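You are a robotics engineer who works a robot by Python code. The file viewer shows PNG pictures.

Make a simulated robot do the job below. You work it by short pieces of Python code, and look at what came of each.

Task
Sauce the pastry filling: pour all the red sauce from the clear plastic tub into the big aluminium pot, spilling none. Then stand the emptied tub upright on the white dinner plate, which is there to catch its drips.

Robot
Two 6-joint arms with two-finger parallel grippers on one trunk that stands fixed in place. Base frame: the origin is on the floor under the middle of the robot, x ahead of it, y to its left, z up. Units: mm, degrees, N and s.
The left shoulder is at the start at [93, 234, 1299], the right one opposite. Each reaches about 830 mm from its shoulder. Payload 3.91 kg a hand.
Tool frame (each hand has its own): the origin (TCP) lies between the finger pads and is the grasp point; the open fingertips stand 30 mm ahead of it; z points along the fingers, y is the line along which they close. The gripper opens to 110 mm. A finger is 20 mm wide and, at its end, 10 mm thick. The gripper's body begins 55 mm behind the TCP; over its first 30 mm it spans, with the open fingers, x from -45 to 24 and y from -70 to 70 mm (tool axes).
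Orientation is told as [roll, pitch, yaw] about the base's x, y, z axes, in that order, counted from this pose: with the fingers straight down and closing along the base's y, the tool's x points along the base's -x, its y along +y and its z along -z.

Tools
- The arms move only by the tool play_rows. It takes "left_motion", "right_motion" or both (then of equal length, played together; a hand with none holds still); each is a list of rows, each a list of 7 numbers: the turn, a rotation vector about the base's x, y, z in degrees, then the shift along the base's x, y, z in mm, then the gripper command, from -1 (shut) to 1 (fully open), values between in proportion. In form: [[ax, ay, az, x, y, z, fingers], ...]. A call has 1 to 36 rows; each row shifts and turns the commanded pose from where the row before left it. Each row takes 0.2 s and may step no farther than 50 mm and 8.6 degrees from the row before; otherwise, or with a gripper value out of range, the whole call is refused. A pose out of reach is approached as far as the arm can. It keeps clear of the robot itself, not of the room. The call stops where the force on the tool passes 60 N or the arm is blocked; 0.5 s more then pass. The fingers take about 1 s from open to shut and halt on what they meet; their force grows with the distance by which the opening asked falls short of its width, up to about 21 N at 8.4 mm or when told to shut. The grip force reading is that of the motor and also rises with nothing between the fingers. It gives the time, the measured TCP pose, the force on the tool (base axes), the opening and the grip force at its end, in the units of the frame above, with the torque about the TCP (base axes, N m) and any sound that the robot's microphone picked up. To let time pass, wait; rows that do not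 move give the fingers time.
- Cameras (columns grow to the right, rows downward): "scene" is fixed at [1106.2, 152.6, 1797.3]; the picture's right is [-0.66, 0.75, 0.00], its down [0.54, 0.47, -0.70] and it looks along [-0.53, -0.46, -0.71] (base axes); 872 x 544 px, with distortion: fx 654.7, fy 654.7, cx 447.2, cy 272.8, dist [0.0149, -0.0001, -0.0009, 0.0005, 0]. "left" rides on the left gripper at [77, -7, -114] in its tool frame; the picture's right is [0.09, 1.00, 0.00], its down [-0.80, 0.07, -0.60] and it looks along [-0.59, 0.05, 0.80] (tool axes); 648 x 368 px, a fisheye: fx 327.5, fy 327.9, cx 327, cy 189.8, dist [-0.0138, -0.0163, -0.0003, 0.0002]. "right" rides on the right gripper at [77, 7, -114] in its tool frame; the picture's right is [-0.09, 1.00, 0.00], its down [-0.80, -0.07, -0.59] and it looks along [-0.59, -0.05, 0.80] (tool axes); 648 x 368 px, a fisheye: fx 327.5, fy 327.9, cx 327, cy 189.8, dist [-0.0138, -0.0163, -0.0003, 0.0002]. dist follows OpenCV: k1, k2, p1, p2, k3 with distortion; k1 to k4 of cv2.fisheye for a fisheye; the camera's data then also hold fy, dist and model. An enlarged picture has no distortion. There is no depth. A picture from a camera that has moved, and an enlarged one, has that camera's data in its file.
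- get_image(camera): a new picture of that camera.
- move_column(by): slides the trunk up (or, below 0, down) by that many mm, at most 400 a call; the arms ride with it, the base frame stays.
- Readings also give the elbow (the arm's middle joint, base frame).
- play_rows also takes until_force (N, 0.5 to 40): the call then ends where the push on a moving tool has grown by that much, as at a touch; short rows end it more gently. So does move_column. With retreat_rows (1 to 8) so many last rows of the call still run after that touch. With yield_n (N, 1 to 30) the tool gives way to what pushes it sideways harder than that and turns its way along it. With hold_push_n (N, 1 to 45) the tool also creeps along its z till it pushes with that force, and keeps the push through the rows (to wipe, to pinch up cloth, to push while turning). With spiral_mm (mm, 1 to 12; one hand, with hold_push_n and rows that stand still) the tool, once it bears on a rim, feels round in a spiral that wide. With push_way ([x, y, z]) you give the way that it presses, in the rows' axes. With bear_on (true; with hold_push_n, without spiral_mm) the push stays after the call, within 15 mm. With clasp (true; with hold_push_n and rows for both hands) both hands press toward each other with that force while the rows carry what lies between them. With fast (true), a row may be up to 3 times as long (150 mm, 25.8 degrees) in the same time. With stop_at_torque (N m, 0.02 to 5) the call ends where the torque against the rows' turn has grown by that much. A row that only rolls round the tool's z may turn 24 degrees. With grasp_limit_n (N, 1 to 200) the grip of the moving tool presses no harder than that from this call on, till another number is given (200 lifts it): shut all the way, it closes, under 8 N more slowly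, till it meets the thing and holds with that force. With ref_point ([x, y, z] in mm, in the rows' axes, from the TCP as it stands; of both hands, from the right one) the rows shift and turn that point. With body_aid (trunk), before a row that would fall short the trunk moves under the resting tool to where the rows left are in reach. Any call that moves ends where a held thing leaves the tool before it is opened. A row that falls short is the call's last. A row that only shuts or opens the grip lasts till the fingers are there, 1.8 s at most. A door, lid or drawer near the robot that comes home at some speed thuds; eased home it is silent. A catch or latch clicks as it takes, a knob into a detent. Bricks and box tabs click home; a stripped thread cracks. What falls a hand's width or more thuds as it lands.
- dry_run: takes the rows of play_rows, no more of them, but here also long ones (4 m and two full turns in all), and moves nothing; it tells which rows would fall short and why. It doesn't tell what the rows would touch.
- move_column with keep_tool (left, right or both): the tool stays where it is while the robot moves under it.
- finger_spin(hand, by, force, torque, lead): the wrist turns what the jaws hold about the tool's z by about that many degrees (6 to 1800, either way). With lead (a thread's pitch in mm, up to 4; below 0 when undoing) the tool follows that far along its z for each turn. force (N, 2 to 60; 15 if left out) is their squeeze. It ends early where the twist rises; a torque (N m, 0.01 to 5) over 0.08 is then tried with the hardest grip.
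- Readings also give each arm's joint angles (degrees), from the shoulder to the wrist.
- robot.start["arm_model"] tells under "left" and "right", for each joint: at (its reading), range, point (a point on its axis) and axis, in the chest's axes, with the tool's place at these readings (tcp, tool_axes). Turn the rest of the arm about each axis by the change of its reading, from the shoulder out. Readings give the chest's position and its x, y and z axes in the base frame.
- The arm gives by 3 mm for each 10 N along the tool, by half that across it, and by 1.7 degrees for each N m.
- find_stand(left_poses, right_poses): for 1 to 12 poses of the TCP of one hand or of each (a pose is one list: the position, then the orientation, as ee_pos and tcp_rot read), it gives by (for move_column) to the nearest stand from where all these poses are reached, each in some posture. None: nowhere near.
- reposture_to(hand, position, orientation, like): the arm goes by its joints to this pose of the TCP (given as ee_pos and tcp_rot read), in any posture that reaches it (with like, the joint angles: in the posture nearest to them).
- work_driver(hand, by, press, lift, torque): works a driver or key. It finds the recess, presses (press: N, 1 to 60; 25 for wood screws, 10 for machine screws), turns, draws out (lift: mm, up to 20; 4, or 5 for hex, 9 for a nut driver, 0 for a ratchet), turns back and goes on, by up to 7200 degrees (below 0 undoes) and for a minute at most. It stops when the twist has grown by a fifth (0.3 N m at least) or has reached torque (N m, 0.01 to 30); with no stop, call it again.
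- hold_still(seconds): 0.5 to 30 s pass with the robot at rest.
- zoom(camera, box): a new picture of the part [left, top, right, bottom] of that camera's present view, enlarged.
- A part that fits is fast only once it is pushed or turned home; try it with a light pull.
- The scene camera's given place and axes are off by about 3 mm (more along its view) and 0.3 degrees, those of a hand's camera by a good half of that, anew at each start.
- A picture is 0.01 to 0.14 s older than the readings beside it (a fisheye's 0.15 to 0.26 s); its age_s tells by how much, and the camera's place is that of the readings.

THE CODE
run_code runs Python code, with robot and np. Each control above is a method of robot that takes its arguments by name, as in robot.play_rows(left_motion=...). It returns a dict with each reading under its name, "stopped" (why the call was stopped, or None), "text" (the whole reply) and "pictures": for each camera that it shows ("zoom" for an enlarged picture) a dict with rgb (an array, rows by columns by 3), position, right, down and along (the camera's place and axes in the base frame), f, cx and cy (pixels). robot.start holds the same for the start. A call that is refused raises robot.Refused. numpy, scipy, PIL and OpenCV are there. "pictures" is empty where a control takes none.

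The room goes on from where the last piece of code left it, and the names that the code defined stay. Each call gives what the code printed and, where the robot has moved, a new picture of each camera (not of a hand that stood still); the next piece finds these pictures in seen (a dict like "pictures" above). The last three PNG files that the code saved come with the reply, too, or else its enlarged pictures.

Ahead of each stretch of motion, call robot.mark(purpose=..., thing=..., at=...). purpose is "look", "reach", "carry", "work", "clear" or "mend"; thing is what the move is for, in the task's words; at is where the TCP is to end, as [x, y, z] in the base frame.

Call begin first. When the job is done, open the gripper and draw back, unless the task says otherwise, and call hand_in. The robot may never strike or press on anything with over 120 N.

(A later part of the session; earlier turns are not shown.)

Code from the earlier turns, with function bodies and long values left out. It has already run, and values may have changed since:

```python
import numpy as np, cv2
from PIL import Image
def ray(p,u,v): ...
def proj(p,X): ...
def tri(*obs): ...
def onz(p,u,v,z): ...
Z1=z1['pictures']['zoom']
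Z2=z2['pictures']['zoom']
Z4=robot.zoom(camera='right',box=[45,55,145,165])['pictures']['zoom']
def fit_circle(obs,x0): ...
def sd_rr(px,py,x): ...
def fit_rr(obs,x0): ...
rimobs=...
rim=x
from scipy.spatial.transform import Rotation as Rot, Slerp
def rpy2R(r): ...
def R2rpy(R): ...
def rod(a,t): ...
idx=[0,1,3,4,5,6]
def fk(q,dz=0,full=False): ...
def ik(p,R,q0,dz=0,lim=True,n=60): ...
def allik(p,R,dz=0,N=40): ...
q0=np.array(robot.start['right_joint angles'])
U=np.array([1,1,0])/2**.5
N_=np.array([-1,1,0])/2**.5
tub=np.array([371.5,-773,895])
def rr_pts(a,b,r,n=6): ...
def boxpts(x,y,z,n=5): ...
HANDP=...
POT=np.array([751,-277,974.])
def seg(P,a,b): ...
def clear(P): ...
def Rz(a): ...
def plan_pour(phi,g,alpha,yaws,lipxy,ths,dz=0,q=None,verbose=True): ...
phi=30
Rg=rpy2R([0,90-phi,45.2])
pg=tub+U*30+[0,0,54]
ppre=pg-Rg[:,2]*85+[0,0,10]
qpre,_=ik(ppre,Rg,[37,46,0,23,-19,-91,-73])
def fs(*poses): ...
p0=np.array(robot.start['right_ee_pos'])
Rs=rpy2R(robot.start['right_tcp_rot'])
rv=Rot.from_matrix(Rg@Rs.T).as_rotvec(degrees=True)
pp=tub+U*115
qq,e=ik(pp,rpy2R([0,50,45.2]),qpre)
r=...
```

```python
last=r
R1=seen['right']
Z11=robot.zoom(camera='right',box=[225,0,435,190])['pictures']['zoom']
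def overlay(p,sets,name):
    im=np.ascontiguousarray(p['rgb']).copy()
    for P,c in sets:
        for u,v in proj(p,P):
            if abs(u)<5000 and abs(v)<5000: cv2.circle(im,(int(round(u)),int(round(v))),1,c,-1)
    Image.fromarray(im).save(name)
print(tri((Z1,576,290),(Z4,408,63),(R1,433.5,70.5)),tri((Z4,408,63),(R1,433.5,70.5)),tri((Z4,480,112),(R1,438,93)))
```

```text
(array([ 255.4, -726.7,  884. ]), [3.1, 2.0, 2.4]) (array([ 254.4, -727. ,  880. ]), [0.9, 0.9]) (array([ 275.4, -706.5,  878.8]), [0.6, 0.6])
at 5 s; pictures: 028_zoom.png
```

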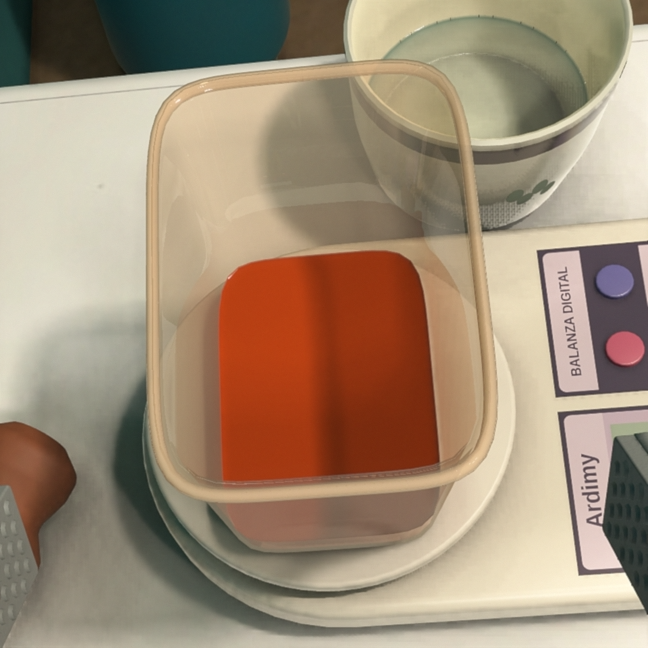

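```python
o11=(Z11,[(215,83),(280,76),(340,70),(395,66),(432,76),(455,105),(467,160),(478,260),(487,350),(490,410),(477,456),(440,479),(380,484),(300,490),(230,495),(185,485),(160,455),(154,400),(153,300),(153,200),(156,135),(178,97)])
for obs in ([rimobs[1],o11],rimobs+[o11]):
    x,e=fit_rr(obs,rim);print(np.round(x,1).tolist(),np.degrees(x[3]).round(1),e)
pan11=(Z11,[(147,430),(165,505),(230,567),(320,590),(400,572),(470,520),(508,450),(512,390),(497,340)])
print('pan',fit_circle([pan11,(Z4,[(330,207),(385,193),(450,205),(520,250),(570,315),(596,390),(585,435)])],[370,-770,890,70]))
s11=(Z11,[(260,259),(320,254),(380,251),(410,262),(425,295),(432,370),(439,450),(223,470),(220,380),(220,305),(232,273)])
s4=(Z4,[(299,310),(308,341),(340,363),(400,397),(470,436)])
x,e=fit_rr([s11,s4],[371,-773,905,.79,55,36,15]);print(np.round(x,1).tolist(),np.degrees(x[3]).round(1),e)
for z in (890,894):
  print([ (((onz(Z11,u,v,z)-tub)@U).round(1),((onz(Z11,u,v,z)-tub)@N_).round(1)) for u,v in [(265,552),(330,549),(400,542)]])
```

```text
[373.0, -772.9, 973.9, 0.8, 66.6, 45.2, 20.1] 44.9 2.1
[372.6, -771.9, 977.2, 0.8, 66.2, 44.8, 19.5] 45.1 4.7
pan (array([ 372.7, -773.9,  887.2,   70.3]), np.float64(2.3))
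[368.7, -776.5, 905.0, 0.8, 49.3, 37.9, 16.5] 44.7 1.6
[(np.float64(56.6), np.float64(-26.3)), (np.float64(57.1), np.float64(-2.8)), (np.float64(56.3), np.float64(22.5))]
[(np.float64(57.9), np.float64(-25.8)), (np.float64(58.5), np.float64(-2.6)), (np.float64(57.6), np.float64(22.2))]
at 5 s; pictures: none, as the robot has not moved
```

```python
tub=np.array([372.8,-773.,888.5])
def cur(r=None):
    r=last if r is None else r
    return np.array(r['right_ee_pos'],float),rpy2R(r['right_tcp_rot'])
def rows_from(poses,grip,start=None):
    p,R=cur() if start is None else start;rows=[]
    for i,(p2,R2) in enumerate(poses):
        gq=grip[i] if hasattr(grip,'__len__') else grip
        rows.append([float(v) for v in np.r_[Rot.from_matrix(R2@R.T).as_rotvec(degrees=True),p2-p,gq]]);p,R=p2,R2
    return rows
def ease(n): 
    t=np.arange(1,n+1)/n;return t*t*(3-2*t)
def bez(P,s):
    P=[np.array(p,float) for p in P]
    while len(P)>1:P=[a*(1-s)+b*s for a,b in zip(P,P[1:])]
    return P[0]
def slerp(A,B,s): return Rot.from_rotvec(Rot.from_matrix(B@A.T).as_rotvec()*s).as_matrix()@A
def show(r):
    print('stopped',r['stopped']);print('\n'.join(l for l in r['text'].split('\n') if not l.startswith('left')))
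Rg=rpy2R([0,60,45]);pg=tub+U*29;pg[2]=946
p,R=cur()
poses=[(bez([p,pg-Rg[:,2]*75,pg],s),slerp(R,Rg,min(1,s*1.3))) for s in ease(10)]
q=np.array(last['right_joint angles'])
for a,b in poses:
    q,e=ik(a,b,q);print(a.round(),q.round()[idx],round(e,4))
rows=rows_from(poses,1)
d=robot.dry_run(right_motion=rows)['text'];print(d)
if 'short' not in d or 'no row' in d.lower():
    robot.mark(purpose='reach',thing='clear plastic tub',at=pg.tolist())
    last=robot.play_rows(right_motion=rows);show(last)
```

```text
[ 453. -694. 1045.] [  39.   48.   48.  -11. -114.  -81.] 0.0
[ 451. -696. 1035.] [  39.   48.   47.  -12. -112.  -80.] 0.0
[ 446. -701. 1022.] [  38.   47.   45.  -13. -110.  -79.] 0.0
[ 440. -707. 1006.] [  38.   46.   42.  -15. -108.  -78.] 0.0
[ 431. -715.  990.] [  37.   46.   39.  -17. -105.  -77.] 0.0
[ 422. -724.  976.] [  37.   45.   34.  -18. -101.  -76.] 0.0
[ 412. -734.  963.] [ 38.  45.  30. -20. -98. -74.] 0.0
[ 403. -743.  954.] [ 38.  45.  27. -20. -95. -74.] 0.0
[ 396. -750.  948.] [ 38.  46.  25. -20. -92. -73.] 0.0
[ 393. -752.  946.] [ 38.  46.  24. -20. -92. -73.] 0.0
every row is in reach
stopped None
time: 7.8
right_ee_pos: [394.6, -752.7, 945.6]
right_tcp_rot: [0.2, 59.8, 45.1]
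right_wrist_force: [0.0, -0.4, 0.9]
right_wrist_torque: [0.06, -0.02, 0.02]
right_gripper_width: 109.9
right_grip_force: 0.1
right_joint angles: [35.5, 46.3, 0.0, 28.4, -17.9, -94.1, -73.5]
right_elbow: [279.3, -471.0, 1120.6]
right joints allow a turn about the tool's z of: [240.0, -90.0]
trunk travel left (down, up): [-788.0, 152.0]
chest position: [6.1, -2.4, 1293.1]
chest axes: [[1.0, 0.0, -0.0047], [0.0, 1.0, 0.0017], [0.0047, -0.0017, 1.0]]
at 8 s; pictures: scene, right
```

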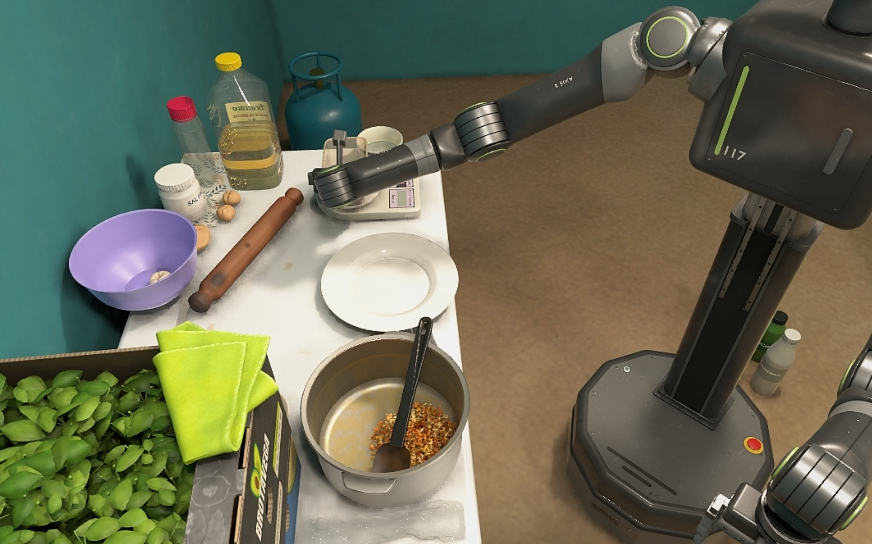

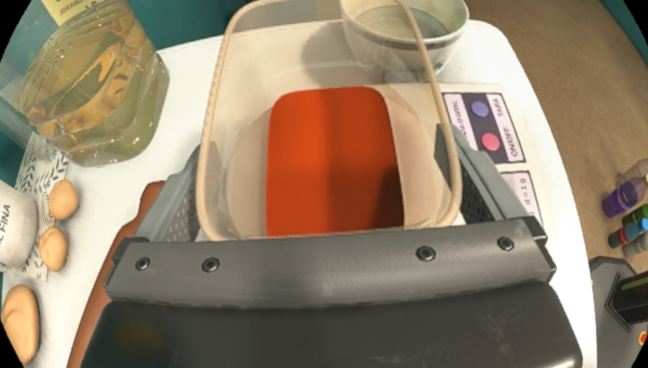

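```python
R2=seen['right']
Z12=robot.zoom(camera='right',box=[180,0,480,250])['pictures']['zoom']
def rimP(o,Rt,z=85.5): return o+np.c_[rr_pts(66.5,45,20),np.full(96,z)]@Rt.T
overlay(Z12,[(rimP(tub,Rz(45)),(0,0,255))],'ov.png')
print((cur()[0]-tub)@U,(cur()[0]-tub)@N_)
```

```text
29.769195487953624 -1.0606601717798616
at 8 s; pictures: ov.png
```

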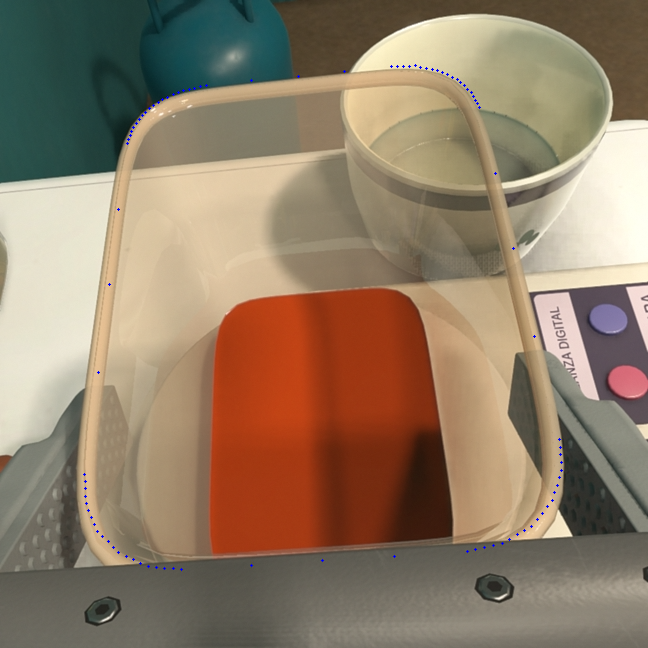

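```python
robot.mark(purpose='reach',thing='clear plastic tub',at=pg.tolist())
last=robot.play_rows(right_motion=[[0,0,0,0,0,0,-1]],grasp_limit_n=16);show(last)
```

```text
stopped None
time: 9.2
right_ee_pos: [394.7, -752.9, 945.4]
right_tcp_rot: [0.2, 59.9, 45.0]
right_wrist_force: [-0.5, 0.4, 0.5]
right_mean force: [0.26, 0.08, -0.13]
right_wrist_torque: [-0.05, -0.08, 0.02]
right_gripper_width: 88.2
right_grip_force: 14.6
right_joint angles: [35.8, 46.3, 0.0, 27.8, -18.1, -93.8, -73.4]
right_elbow: [277.9, -473.6, 1120.7]
right joints allow a turn about the tool's z of: [240.0, -90.0]
trunk travel left (down, up): [-788.0, 152.0]
chest position: [6.1, -2.2, 1293.1]
chest axes: [[1.0, 0.0001, -0.0047], [-0.0001, 1.0, 0.0014], [0.0047, -0.0014, 1.0]]
at 9 s; pictures: scene, right
```

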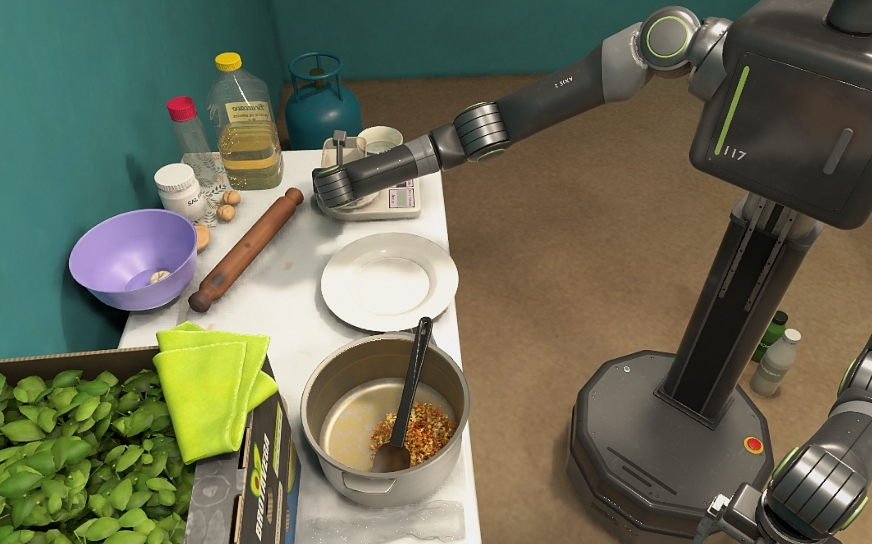

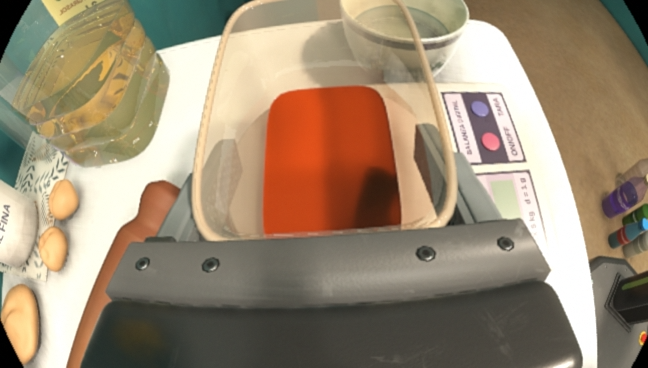

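```python
G0=seen['right'];pG,RG=cur()
ZG=robot.zoom(camera='right',box=[180,0,480,250])['pictures']['zoom']
poses=[(pG+np.array([0,4,35])*s,RG) for s in ease(5)]
robot.mark(purpose='carry',thing='clear plastic tub',at=[713,-200,1085])
last=robot.play_rows(right_motion=rows_from(poses,-1));show(last)
ZH=robot.zoom(camera='right',box=[180,0,480,250])['pictures']['zoom']
Image.fromarray(np.hstack([ZG['rgb'],ZH['rgb']])).save('cmp.png')
```

```text
stopped None
time: 11.2
right_ee_pos: [391.8, -746.9, 982.6]
right_tcp_rot: [-0.4, 59.7, 44.7]
right_wrist_force: [-0.7, 0.8, -1.3]
right_wrist_torque: [0.02, 0.0, 0.04]
right_gripper_width: 87.9
right_grip_force: 14.7
right_joint angles: [30.5, 49.2, 0.0, 43.1, -14.5, -103.8, -76.9]
right_elbow: [254.9, -487.8, 1114.4]
right joints allow a turn about the tool's z of: [250.0, -90.0]
trunk travel left (down, up): [-788.0, 152.0]
chest position: [5.9, -2.7, 1293.1]
chest axes: [[1.0, 0.0, -0.0045], [0.0, 1.0, 0.0019], [0.0045, -0.0019, 1.0]]
at 11 s; pictures: scene, right, cmp.png
```

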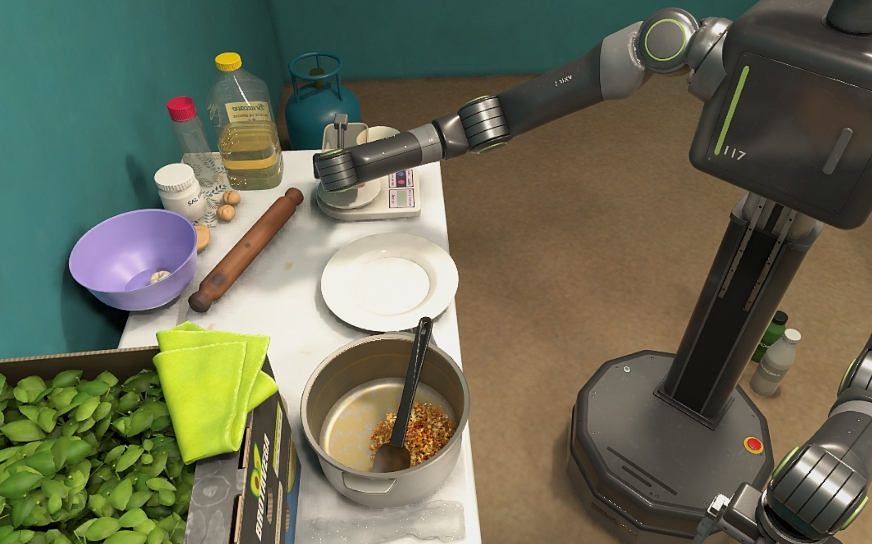

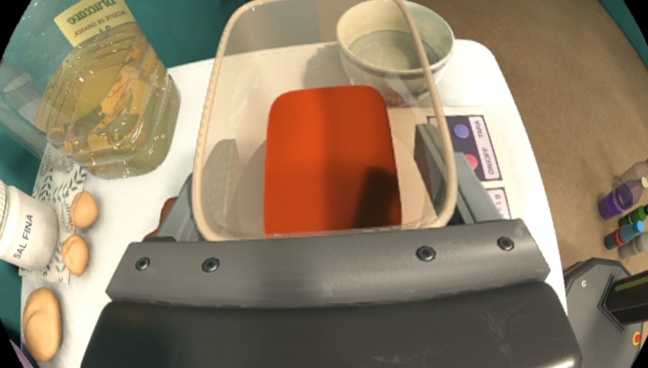

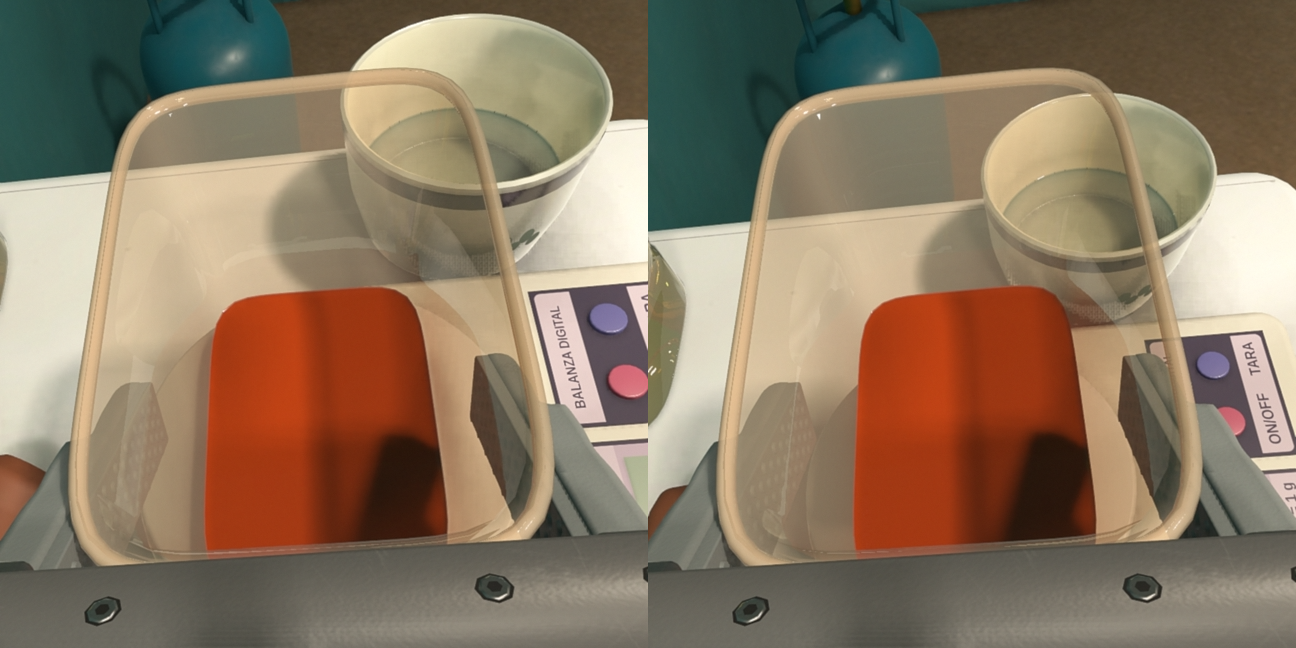

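```python
Rt0=Rz(45);oG=tub+N_*((pG-tub)@N_)
g=Rt0.T@(pG-oG);Rrel=Rt0.T@RG;print(g)
TUBP=np.vstack([np.c_[rr_pts(56+13*s,36+11*s,17+5*s),np.full(96,87*s)] for s in np.linspace(0,1,5)])
def tool_of(o,Rt): return o+Rt@g,Rt@Rrel
def tub_of(p,R): Rt=R@Rrel.T;return p-Rt@g,Rt
al=45;dl=np.array([-np.cos(np.radians(al)),np.sin(np.radians(al)),0]);lip=np.array([-46.5,25,86])+21*dl;pax=np.cross([0,0,1],dl)
from scipy.interpolate import PchipInterpolator as PC
lipz=PC([0,30,50,80,110,140],[1105,1058,1027,996,988,992])
lipy=PC([0,50,90,140],[-295,-295,-298,-300])
YAW=133
def pour_pose(th):
    Rt=Rz(YAW)@rod(pax,th);L=np.array([752,lipy(th),lipz(th)]);return tool_of(L-Rt@lip,Rt)
def check(poses,q=None):
    q=np.array(last['right_joint angles']) if q is None else q
    for a,b in poses:
        q,e=ik(a,b,q);o,Rt=tub_of(a,b)
        print(a.round(),q.round()[idx],round(e,3),'tub',clear(o+TUBP@Rt.T).round(),'hand',clear(a+HANDP@b.T).round(),'elb',fk(q,0,True)[2][2].round())
    return q
p,R=cur();p1,R1_=pour_pose(0)
carry=[(bez([p,p+[35,80,110],p1+[-110,-200,45],p1],s),slerp(R,R1_,s)) for s in ease(24)]
q=check(carry);print()
check([pour_pose(t) for t in range(0,141,10)],q)
rows=rows_from(carry,-1);print(max(np.linalg.norm(r[3:6]) for r in rows),robot.dry_run(right_motion=rows+rows_from([pour_pose(t) for t in range(15,136,15)],-1,carry[-1]))['text'])
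```

```text
[2.96984848e+01 1.88737914e-15 5.69000000e+01]
[ 392. -746.  984.] [  32.   49.   41.  -16. -102.  -77.] 0.0 tub [426. 420. 595.] hand [245. 237. 402.] elb [ 257. -484. 1117.]
[ 394. -742.  989.] [  30.   49.   45.  -15. -104.  -78.] 0.0 tub [423. 416. 591.] hand [244. 233. 397.] elb [ 251. -486. 1113.]
[ 397. -736.  996.] [  28.   49.   50.  -15. -106.  -80.] 0.0 tub [417. 410. 584.] hand [242. 228. 389.] elb [ 242. -489. 1109.]
[ 402. -726. 1006.] [  27.   49.   56.  -14. -108.  -82.] 0.0 tub [409. 402. 573.] hand [238. 221. 378.] elb [ 233. -491. 1105.]
[ 409. -713. 1017.] [  25.   49.   62.  -15. -110.  -84.] 0.0 tub [396. 389. 557.] hand [230. 213. 364.] elb [ 226. -491. 1101.]
[ 418. -697. 1028.] [  24.   49.   68.  -15. -112.  -87.] 0.0 tub [378. 374. 538.] hand [219. 204. 347.] elb [ 221. -490. 1096.]
[ 430. -676. 1040.] [  23.   48.   74.  -17. -114.  -90.] 0.0 tub [355. 353. 514.] hand [207. 191. 330.] elb [ 220. -486. 1090.]
[ 445. -652. 1052.] [  24.   46.   80.  -19. -115.  -94.] 0.008 tub [327. 325. 485.] hand [198. 175. 313.] elb [ 224. -478. 1083.]
[ 462. -623. 1063.] [  24.   43.   85.  -23. -115.  -98.] 0.027 tub [294. 293. 452.] hand [192. 160. 297.] elb [ 233. -465. 1074.]
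[ 482. -591. 1072.] [  26.   39.   89.  -27. -115. -104.] 0.031 tub [258. 256. 416.] hand [183. 148. 285.] elb [ 245. -445. 1063.]
[ 504. -556. 1081.] [  28.   34.   91.  -32. -115. -109.] 0.015 tub [218. 216. 377.] hand [165. 135. 278.] elb [ 261. -420. 1053.]
[ 527. -519. 1087.] [  30.   29.   93.  -37. -114. -114.] 0.0 tub [177. 173. 337.] hand [144. 117. 266.] elb [ 277. -389. 1044.]
[ 552. -480. 1092.] [  33.   23.   93.  -41. -111. -119.] 0.0 tub [137. 129. 297.] hand [121. 100. 246.] elb [ 293. -355. 1038.]
[ 576. -441. 1095.] [  35.   17.   93.  -45. -108. -122.] 0.0 tub [100.  88. 259.] hand [111.  83. 225.] elb [ 306. -319. 1034.]
[ 600. -403. 1096.] [  37.   12.   91.  -48. -104. -124.] 0.0 tub [ 74.  53. 225.] hand [104.  74. 198.] elb [ 316. -285. 1034.]
[ 623. -366. 1096.] [  39.    7.   88.  -50. -101. -126.] 0.0 tub [ 65.  32. 192.] hand [ 98.  76. 177.] elb [ 324. -254. 1037.]
[ 644. -331. 1094.] [  41.    3.   85.  -51.  -97. -126.] 0.0 tub [ 63.  25. 154.] hand [102.  72. 150.] elb [ 330. -228. 1041.]
[ 663. -299. 1092.] [  42.   -0.   82.  -52.  -93. -126.] 0.0 tub [ 61.  29. 119.] hand [ 94.  61. 130.] elb [ 334. -207. 1047.]
[ 680. -271. 1088.] [  44.   -3.   79.  -53.  -90. -126.] 0.0 tub [58. 41. 94.] hand [ 91.  61. 122.] elb [ 337. -190. 1053.]
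[ 694. -247. 1085.] [  45.   -5.   75.  -53.  -87. -126.] 0.0 tub [56. 52. 79.] hand [ 90.  69. 125.] elb [ 340. -177. 1058.]
[ 704. -227. 1081.] [  46.   -6.   73.  -53.  -85. -126.] 0.0 tub [53. 60. 73.] hand [ 91.  77. 132.] elb [ 342. -167. 1063.]
[ 712. -213. 1078.] [  47.   -7.   70.  -53.  -83. -125.] 0.0 tub [48. 66. 74.] hand [ 85.  83. 139.] elb [ 344. -161. 1067.]
[ 717. -204. 1077.] [  48.   -8.   69.  -53.  -82. -125.] 0.0 tub [46. 70. 77.] hand [ 80.  87. 143.] elb [ 345. -157. 1069.]
[ 719. -201. 1076.] [  48.   -8.   68.  -53.  -81. -125.] 0.0 tub [45. 72. 78.] hand [ 79.  88. 144.] elb [ 345. -155. 1070.]

[ 719. -201. 1076.] [  48.   -8.   68.  -53.  -81. -125.] 0.0 tub [45. 72. 78.] hand [ 79.  88. 144.] elb [ 345. -155. 1070.]
[ 719. -198. 1077.] [  48.   -6.   72.  -42.  -84. -123.] 0.0 tub [46. 69. 77.] hand [ 84.  85. 147.] elb [ 351. -166. 1073.]
[ 719. -197. 1078.] [  49.   -4.   74.  -32.  -87. -120.] 0.0 tub [45. 65. 76.] hand [ 77.  83. 148.] elb [ 356. -181. 1075.]
[ 719. -199. 1079.] [  49.   -0.   77.  -21.  -89. -116.] 0.0 tub [45. 64. 74.] hand [ 71.  82. 146.] elb [ 360. -201. 1076.]
[ 719. -204. 1079.] [  48.    4.   79.   -9.  -90. -111.] 0.0 tub [44. 64. 71.] hand [ 65.  79. 142.] elb [ 362. -225. 1075.]
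[ 719. -212. 1079.] [  47.    8.   80.    3.  -89. -106.] 0.0 tub [43. 67. 67.] hand [ 61.  74. 136.] elb [ 361. -253. 1075.]
[ 718. -223. 1080.] [  46.   13.   81.   16.  -87. -101.] 0.0 tub [45. 66. 63.] hand [ 60.  69. 127.] elb [ 358. -283. 1076.]
[ 718. -236. 1080.] [ 45.  18.  80.  29. -83. -97.] 0.0 tub [48. 63. 57.] hand [ 61.  65. 116.] elb [ 351. -314. 1077.]
[ 717. -251. 1082.] [ 43.  23.  79.  41. -78. -94.] 0.0 tub [52. 60. 53.] hand [ 65.  60. 104.] elb [ 342. -343. 1079.]
[ 717. -268. 1085.] [ 42.  27.  76.  54. -73. -94.] 0.0 tub [59. 59. 50.] hand [72. 52. 92.] elb [ 333. -369. 1083.]
[ 716. -285. 1085.] [ 40.  30.  72.  67. -68. -96.] 0.0 tub [69. 57. 49.] hand [76. 45. 84.] elb [ 323. -389. 1085.]
[ 716. -302. 1085.] [  39.   33.   67.   80.  -64. -100.] 0.0 tub [72. 57. 49.] hand [69. 40. 80.] elb [ 315. -403. 1088.]
[ 715. -319. 1083.] [  39.   34.   61.   94.  -62. -105.] 0.0 tub [67. 57. 52.] hand [61. 38. 81.] elb [ 311. -411. 1090.]
[ 715. -336. 1079.] [  39.   35.   53.  107.  -63. -111.] 0.0 tub [62. 58. 53.] hand [54. 37. 87.] elb [ 311. -414. 1092.]
[ 714. -351. 1074.] [  40.   35.   44.  119.  -66. -117.] 0.0 tub [57. 59. 55.] hand [48. 37. 95.] elb [ 316. -412. 1096.]
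46.15974779162094 right hand would fall short: row 8, 9, 10, 11, 12 (row 8: joint 5 at its end (1 is at the shoulder); short by 11.0 mm and 1.0 degrees; another posture of the arm reaches the last pose; with body_aid the robot looks for a place from which the rows are in reach)
at 11 s; pictures: scene
```

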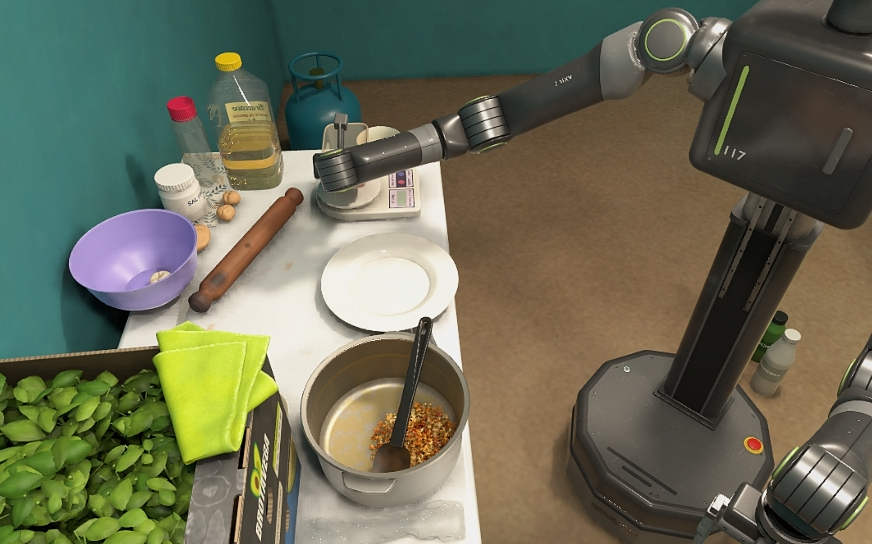

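```python
carry=[(bez([p,p+[45,70,110],p1+[-100,-200,55],p1],s),slerp(R,R1_,1-(1-s)**1.6)) for s in ease(24)]
q=check(carry[::2])
rows=rows_from(carry,-1);d=robot.dry_run(right_motion=rows+rows_from([pour_pose(t) for t in range(15,136,15)],-1,carry[-1]))['text']
print(max(np.linalg.norm(r[3:6]) for r in rows),max(np.linalg.norm(r[:3]) for r in rows),d)
if d.startswith('every row'):
    robot.mark(purpose='carry',thing='clear plastic tub',at=p1.tolist())
    last=robot.play_rows(right_motion=rows);show(last)
```

```text
[ 392. -746.  984.] [  31.   49.   41.  -16. -102.  -77.] 0.0 tub [426. 420. 595.] hand [245. 237. 402.] elb [ 257. -485. 1116.]
[ 398. -737.  996.] [  27.   49.   52.  -14. -105.  -81.] 0.0 tub [418. 412. 583.] hand [243. 228. 388.] elb [ 237. -490. 1107.]
[ 412. -716. 1017.] [  22.   50.   66.  -14. -108.  -86.] 0.0 tub [394. 392. 555.] hand [228. 217. 365.] elb [ 213. -496. 1098.]
[ 435. -680. 1041.] [  19.   49.   80.  -14. -109.  -93.] 0.0 tub [352. 352. 510.] hand [211. 189. 344.] elb [ 200. -495. 1088.]
[ 469. -628. 1065.] [  20.   45.   91.  -17. -109. -103.] 0.0 tub [291. 290. 448.] hand [205. 165. 331.] elb [ 206. -479. 1073.]
[ 511. -560. 1084.] [  23.   38.   99.  -23. -108. -114.] 0.0 tub [215. 214. 374.] hand [171. 141. 311.] elb [ 232. -441. 1051.]
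[ 559. -484. 1096.] [  28.   26.  101.  -31. -104. -125.] 0.0 tub [136. 128. 295.] hand [126.  98. 264.] elb [ 267. -378. 1031.]
[ 606. -405. 1101.] [  33.   14.   99.  -38.  -98. -132.] 0.0 tub [ 76.  55. 218.] hand [105.  78. 204.] elb [ 297. -305. 1023.]
[ 649. -332. 1098.] [  38.    5.   92.  -44.  -92. -134.] 0.0 tub [ 67.  30. 136.] hand [105.  81. 144.] elb [ 316. -242. 1030.]
[ 683. -271. 1091.] [  42.   -2.   83.  -48.  -86. -133.] 0.0 tub [61. 45. 84.] hand [ 93.  68. 124.] elb [ 329. -197. 1043.]
[ 706. -227. 1082.] [  45.   -6.   75.  -51.  -83. -129.] 0.0 tub [55. 63. 72.] hand [ 94.  79. 134.] elb [ 338. -170. 1058.]
[ 718. -204. 1077.] [  47.   -8.   69.  -52.  -82. -125.] 0.0 tub [46. 71. 77.] hand [ 80.  87. 143.] elb [ 345. -157. 1068.]
46.49127877400717 6.546967447503523 every row is in reach
stopped None
time: 17.2
right_ee_pos: [718.3, -199.9, 1075.7]
right_tcp_rot: [1.0, 59.9, 133.3]
right_wrist_force: [0.4, 0.8, -2.1]
right_wrist_torque: [0.06, 0.04, -0.01]
right_gripper_width: 87.9
right_grip_force: 14.0
right_joint angles: [47.0, -8.4, 0.0, 71.0, -53.1, -82.5, -126.2]
right_elbow: [340.3, -153.3, 1065.5]
right joints allow a turn about the tool's z of: [290.0, -40.0]
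trunk travel left (down, up): [-788.0, 152.0]
chest position: [8.1, 1.3, 1294.3]
chest axes: [[1.0, 0.0, -0.0055], [0.0, 1.0, -0.0005], [0.0055, 0.0005, 1.0]]
at 17 s; pictures: scene, right
```

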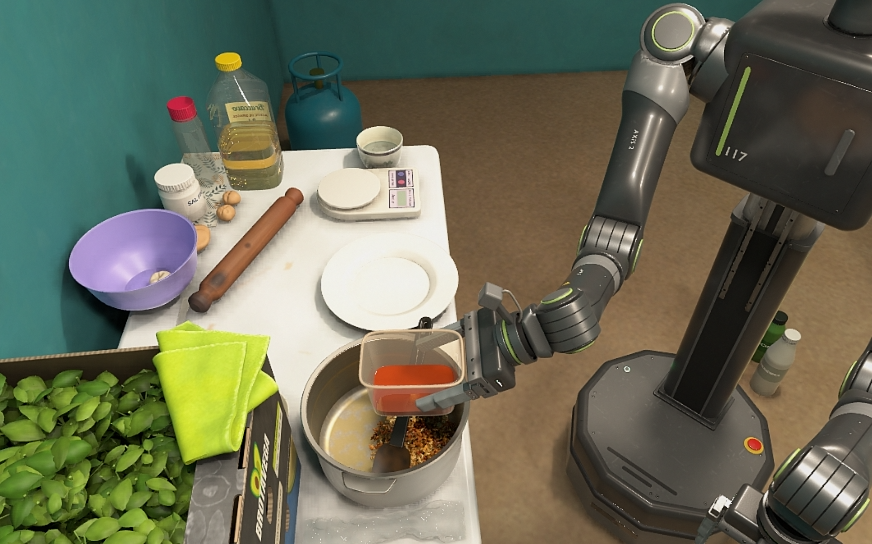

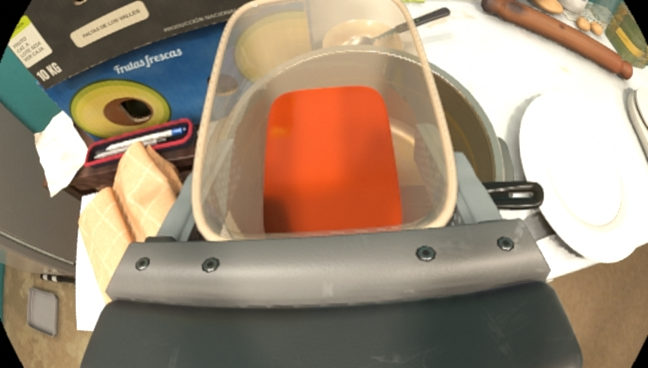

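```python
t=np.radians(np.arange(0,360,4));potP=POT+124.5*np.c_[np.cos(t),np.sin(t),0*t]
plP=np.array([507.6,-514.7,881.5])+133.4*np.c_[np.cos(t),np.sin(t),0*t]
o,Rt=tub_of(*cur())
overlay(seen['right'],[(potP,(0,0,255)),(rimP(o,Rt),(0,160,0)),(plP,(255,0,0)),([[609,-321,998]],(255,0,255))],'ov.png')
Zs=robot.zoom(camera='scene',box=[280,270,560,520])['pictures']['zoom']
overlay(Zs,[(rimP(o,Rt),(0,0,255))],'ov2.png')
print(tri((Z2,526,45),(seen['right'],542,195)))
gx,gy,gz=np.meshgrid(np.arange(-70,70,1.5),np.arange(-48,48,1.5),np.arange(2,86,1.5));s=gz/86
a=55+9.5*s;b=36+7.5*s;rr=16+3*s
qx=np.abs(gx)-(a-rr);qy=np.abs(gy)-(b-rr)
ins=np.hypot(np.maximum(qx,0),np.maximum(qy,0))<rr
V=np.c_[gx[ins],gy[ins],gz[ins]]
print('vol',(V[:,2]<15).sum()*3.375e-3)
for th in range(35,90,5):
    Rr=rod(pax,th);print(th,round((((V-(lip-2*dl))@Rr.T)[:,2]<0).sum()*3.375e-3))
```

```text
(array([ 604.4, -327.7,  986.8]), [3.1, 3.1])
vol 107.85487499999999
35 316
40 244
45 181
50 130
55 88
60 59
65 36
70 20
75 8
80 1
85 0
at 17 s; pictures: ov.png, ov2.png
```

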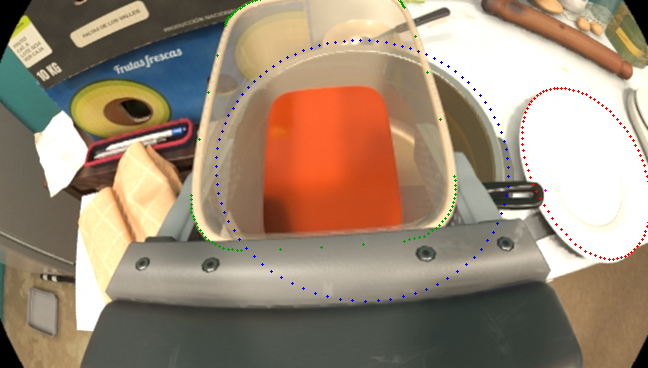

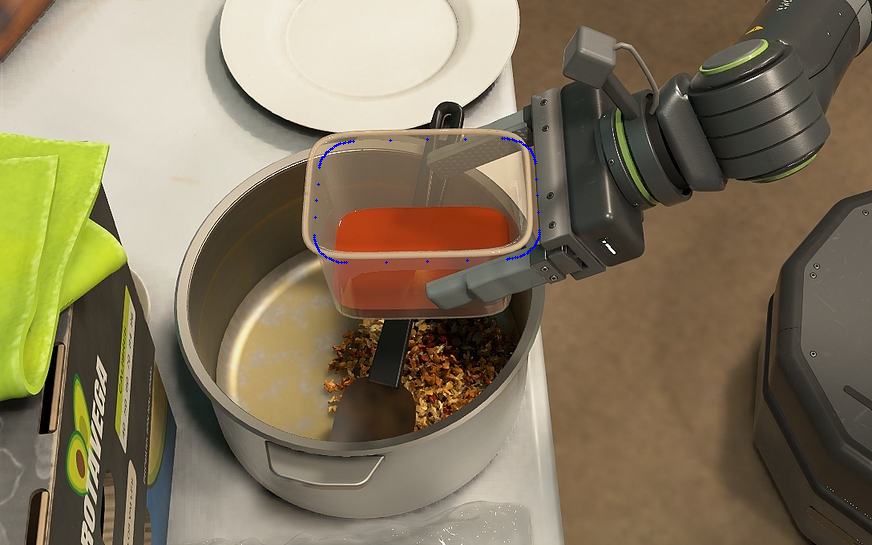

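```python
POT=np.array([749,-272,971.])
lipy=PC([0,50,90,140],[-294,-290,-294,-298])
ths=PC([0,2,8,11,20,30,32],[0,7,43,52,64,83,86])(np.arange(1,33))
poses=[pour_pose(t) for t in ths];rows=rows_from(poses,-1)
print(np.round(ths),max(np.linalg.norm(r[:3]) for r in rows))
d=robot.dry_run(right_motion=rows)['text'];print(d)
if d.startswith('every row'):
    robot.mark(purpose='work',thing='red sauce from the clear plastic tub into the big aluminium pot',at=pour_pose(130)[0].tolist())
    last=robot.play_rows(right_motion=rows);show(last)
    Zs=robot.zoom(camera='scene',box=[280,270,560,520])['pictures']['zoom']
```

```text
[ 3.  7. 12. 18. 25. 32. 38. 43. 47. 50. 52. 54. 55. 57. 58. 59. 60. 61.
 63. 64. 66. 67. 69. 71. 73. 75. 77. 79. 81. 83. 85. 86.] 6.899859943977594
every row is in reach
stopped None
time: 24.5
right_ee_pos: [718.0, -259.1, 1085.1]
right_tcp_rot: [-47.6, -17.2, 109.5]
right_wrist_force: [0.4, -0.3, -1.2]
right_wrist_torque: [-0.03, 0.04, 0.03]
right_gripper_width: 88.0
right_grip_force: 13.6
right_joint angles: [41.5, 25.4, 0.0, 79.6, 48.4, -75.1, -92.3]
right_elbow: [331.3, -358.1, 1079.4]
right joints allow a turn about the tool's z of: [260.0, -80.0]
trunk travel left (down, up): [-788.0, 152.0]
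chest position: [7.8, -0.7, 1292.6]
chest axes: [[1.0, 0.0, -0.0053], [0.0, 1.0, 0.0006], [0.0053, -0.0006, 1.0]]
at 25 s; pictures: scene, right, 047_zoom.png
```

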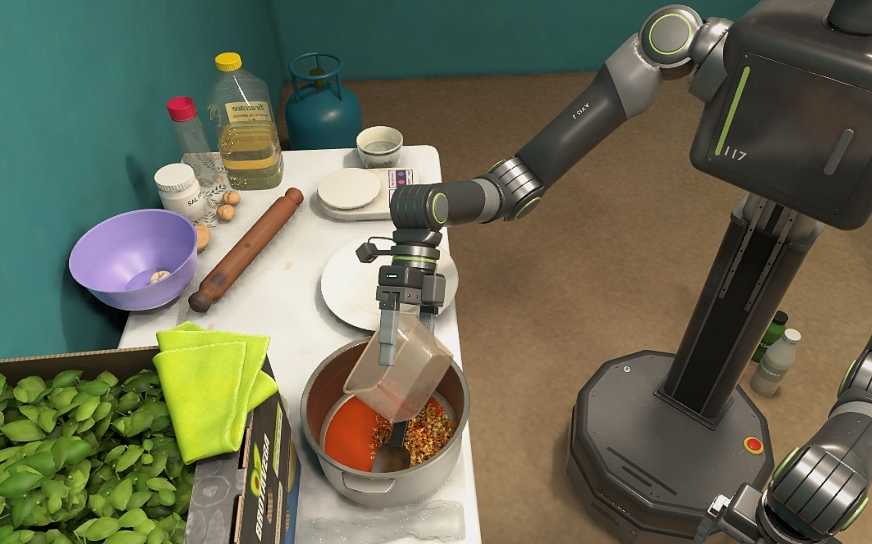

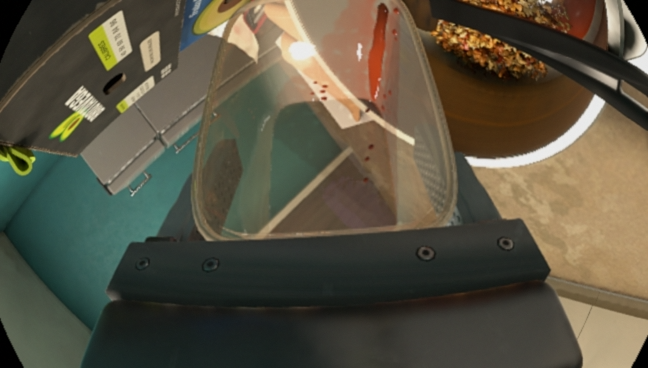

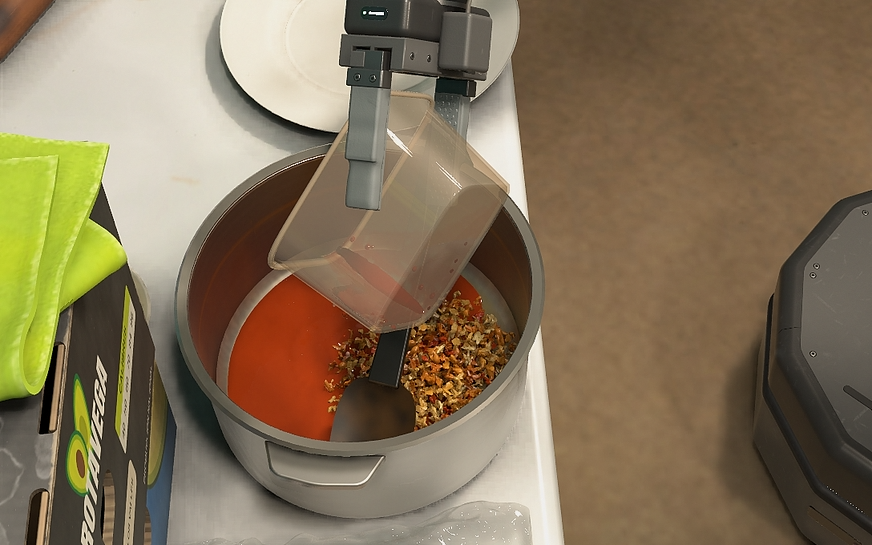

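```python
poses=[pour_pose(86+39*s) for s in ease(10)];rows=rows_from(poses,-1)+[[0,0,0,0,0,0,-1]]*15
robot.mark(purpose='work',thing='red sauce from the clear plastic tub into the big aluminium pot',at=poses[-1][0].tolist())
last=robot.play_rows(right_motion=rows);show(last)
Zs=robot.zoom(camera='scene',box=[280,270,560,520])['pictures']['zoom']
Zh=robot.zoom(camera='right',box=[200,0,500,220])['pictures']['zoom']
```

```text
stopped None
time: 30.6
right_ee_pos: [715.5, -323.4, 1079.9]
right_tcp_rot: [-69.7, -51.8, 123.3]
right_wrist_force: [0.1, -0.3, 0.8]
right_mean force: [-0.01, -0.06, -0.46]
right_wrist_torque: [0.0, -0.01, -0.02]
right_gripper_width: 88.0
right_grip_force: 13.4
right_joint angles: [37.3, 34.9, 0.0, 59.9, 100.1, -61.4, -106.7]
right_elbow: [304.8, -413.6, 1086.2]
right joints allow a turn about the tool's z of: [280.0, -60.0]
trunk travel left (down, up): [-788.0, 152.0]
chest position: [7.7, -1.2, 1292.6]
chest axes: [[1.0, 0.0, -0.0052], [0.0, 1.0, 0.001], [0.0052, -0.001, 1.0]]
at 31 s; pictures: scene, right, 050_zoom.png, 051_zoom.png
```

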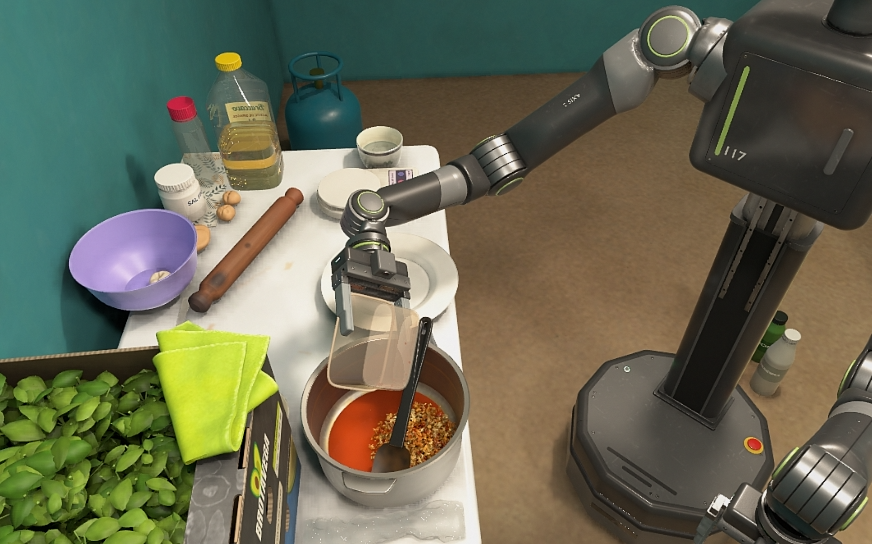

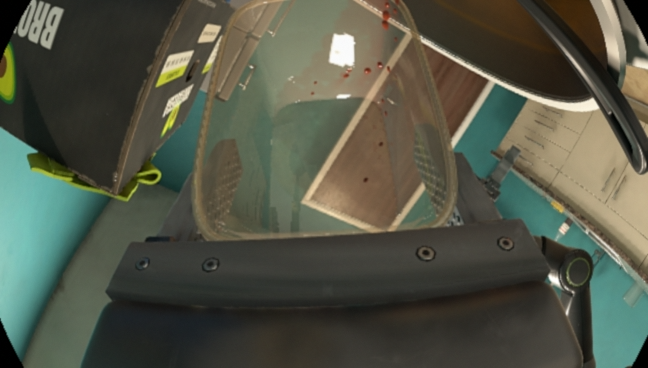

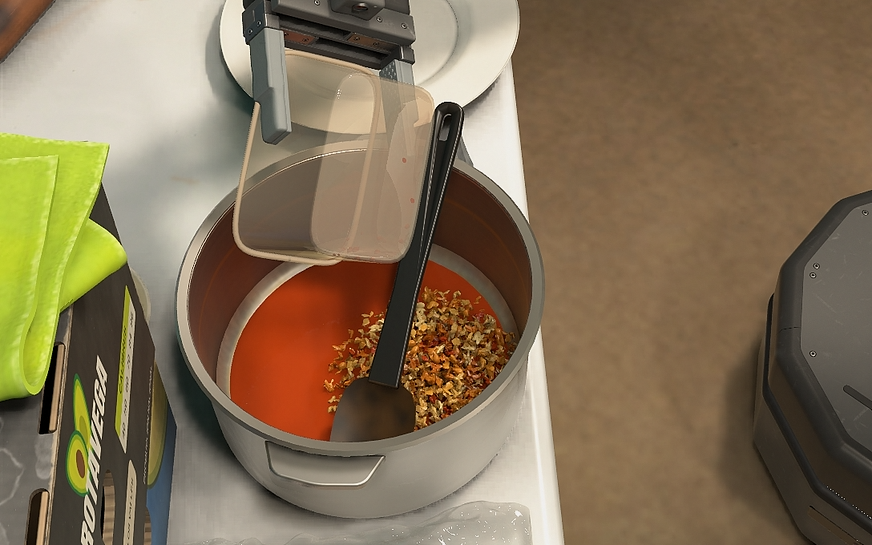

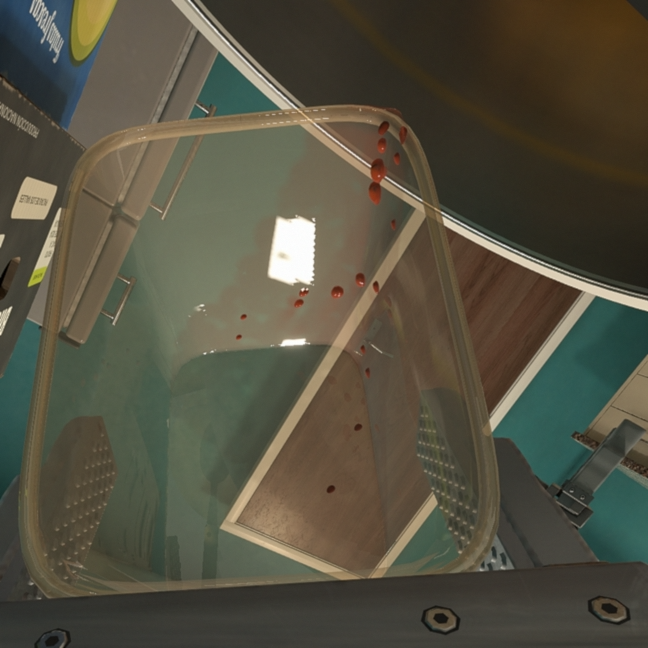

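```python
last=robot.hold_still(seconds=3);show(last)
Zh2=robot.zoom(camera='right',box=[200,0,500,220])['pictures']['zoom']
```

```text
stopped None
time: 34.1
right_ee_pos: [715.5, -323.5, 1079.9]
right_tcp_rot: [-69.7, -51.8, 123.2]
right_wrist_force: [-0.3, 0.0, -0.2]
right_mean force: [0.17, 0.17, -0.36]
right_wrist_torque: [-0.01, 0.03, 0.01]
right_gripper_width: 88.0
right_grip_force: 13.4
right_joint angles: [37.3, 34.9, 0.0, 59.9, 100.1, -61.4, -106.7]
right_elbow: [304.8, -413.6, 1086.2]
trunk travel left (down, up): [-788.0, 152.0]
chest position: [7.7, -1.2, 1292.6]
chest axes: [[1.0, 0.0, -0.0052], [0.0, 1.0, 0.001], [0.0052, -0.001, 1.0]]
at 34 s; pictures: scene, 054_zoom.png
```

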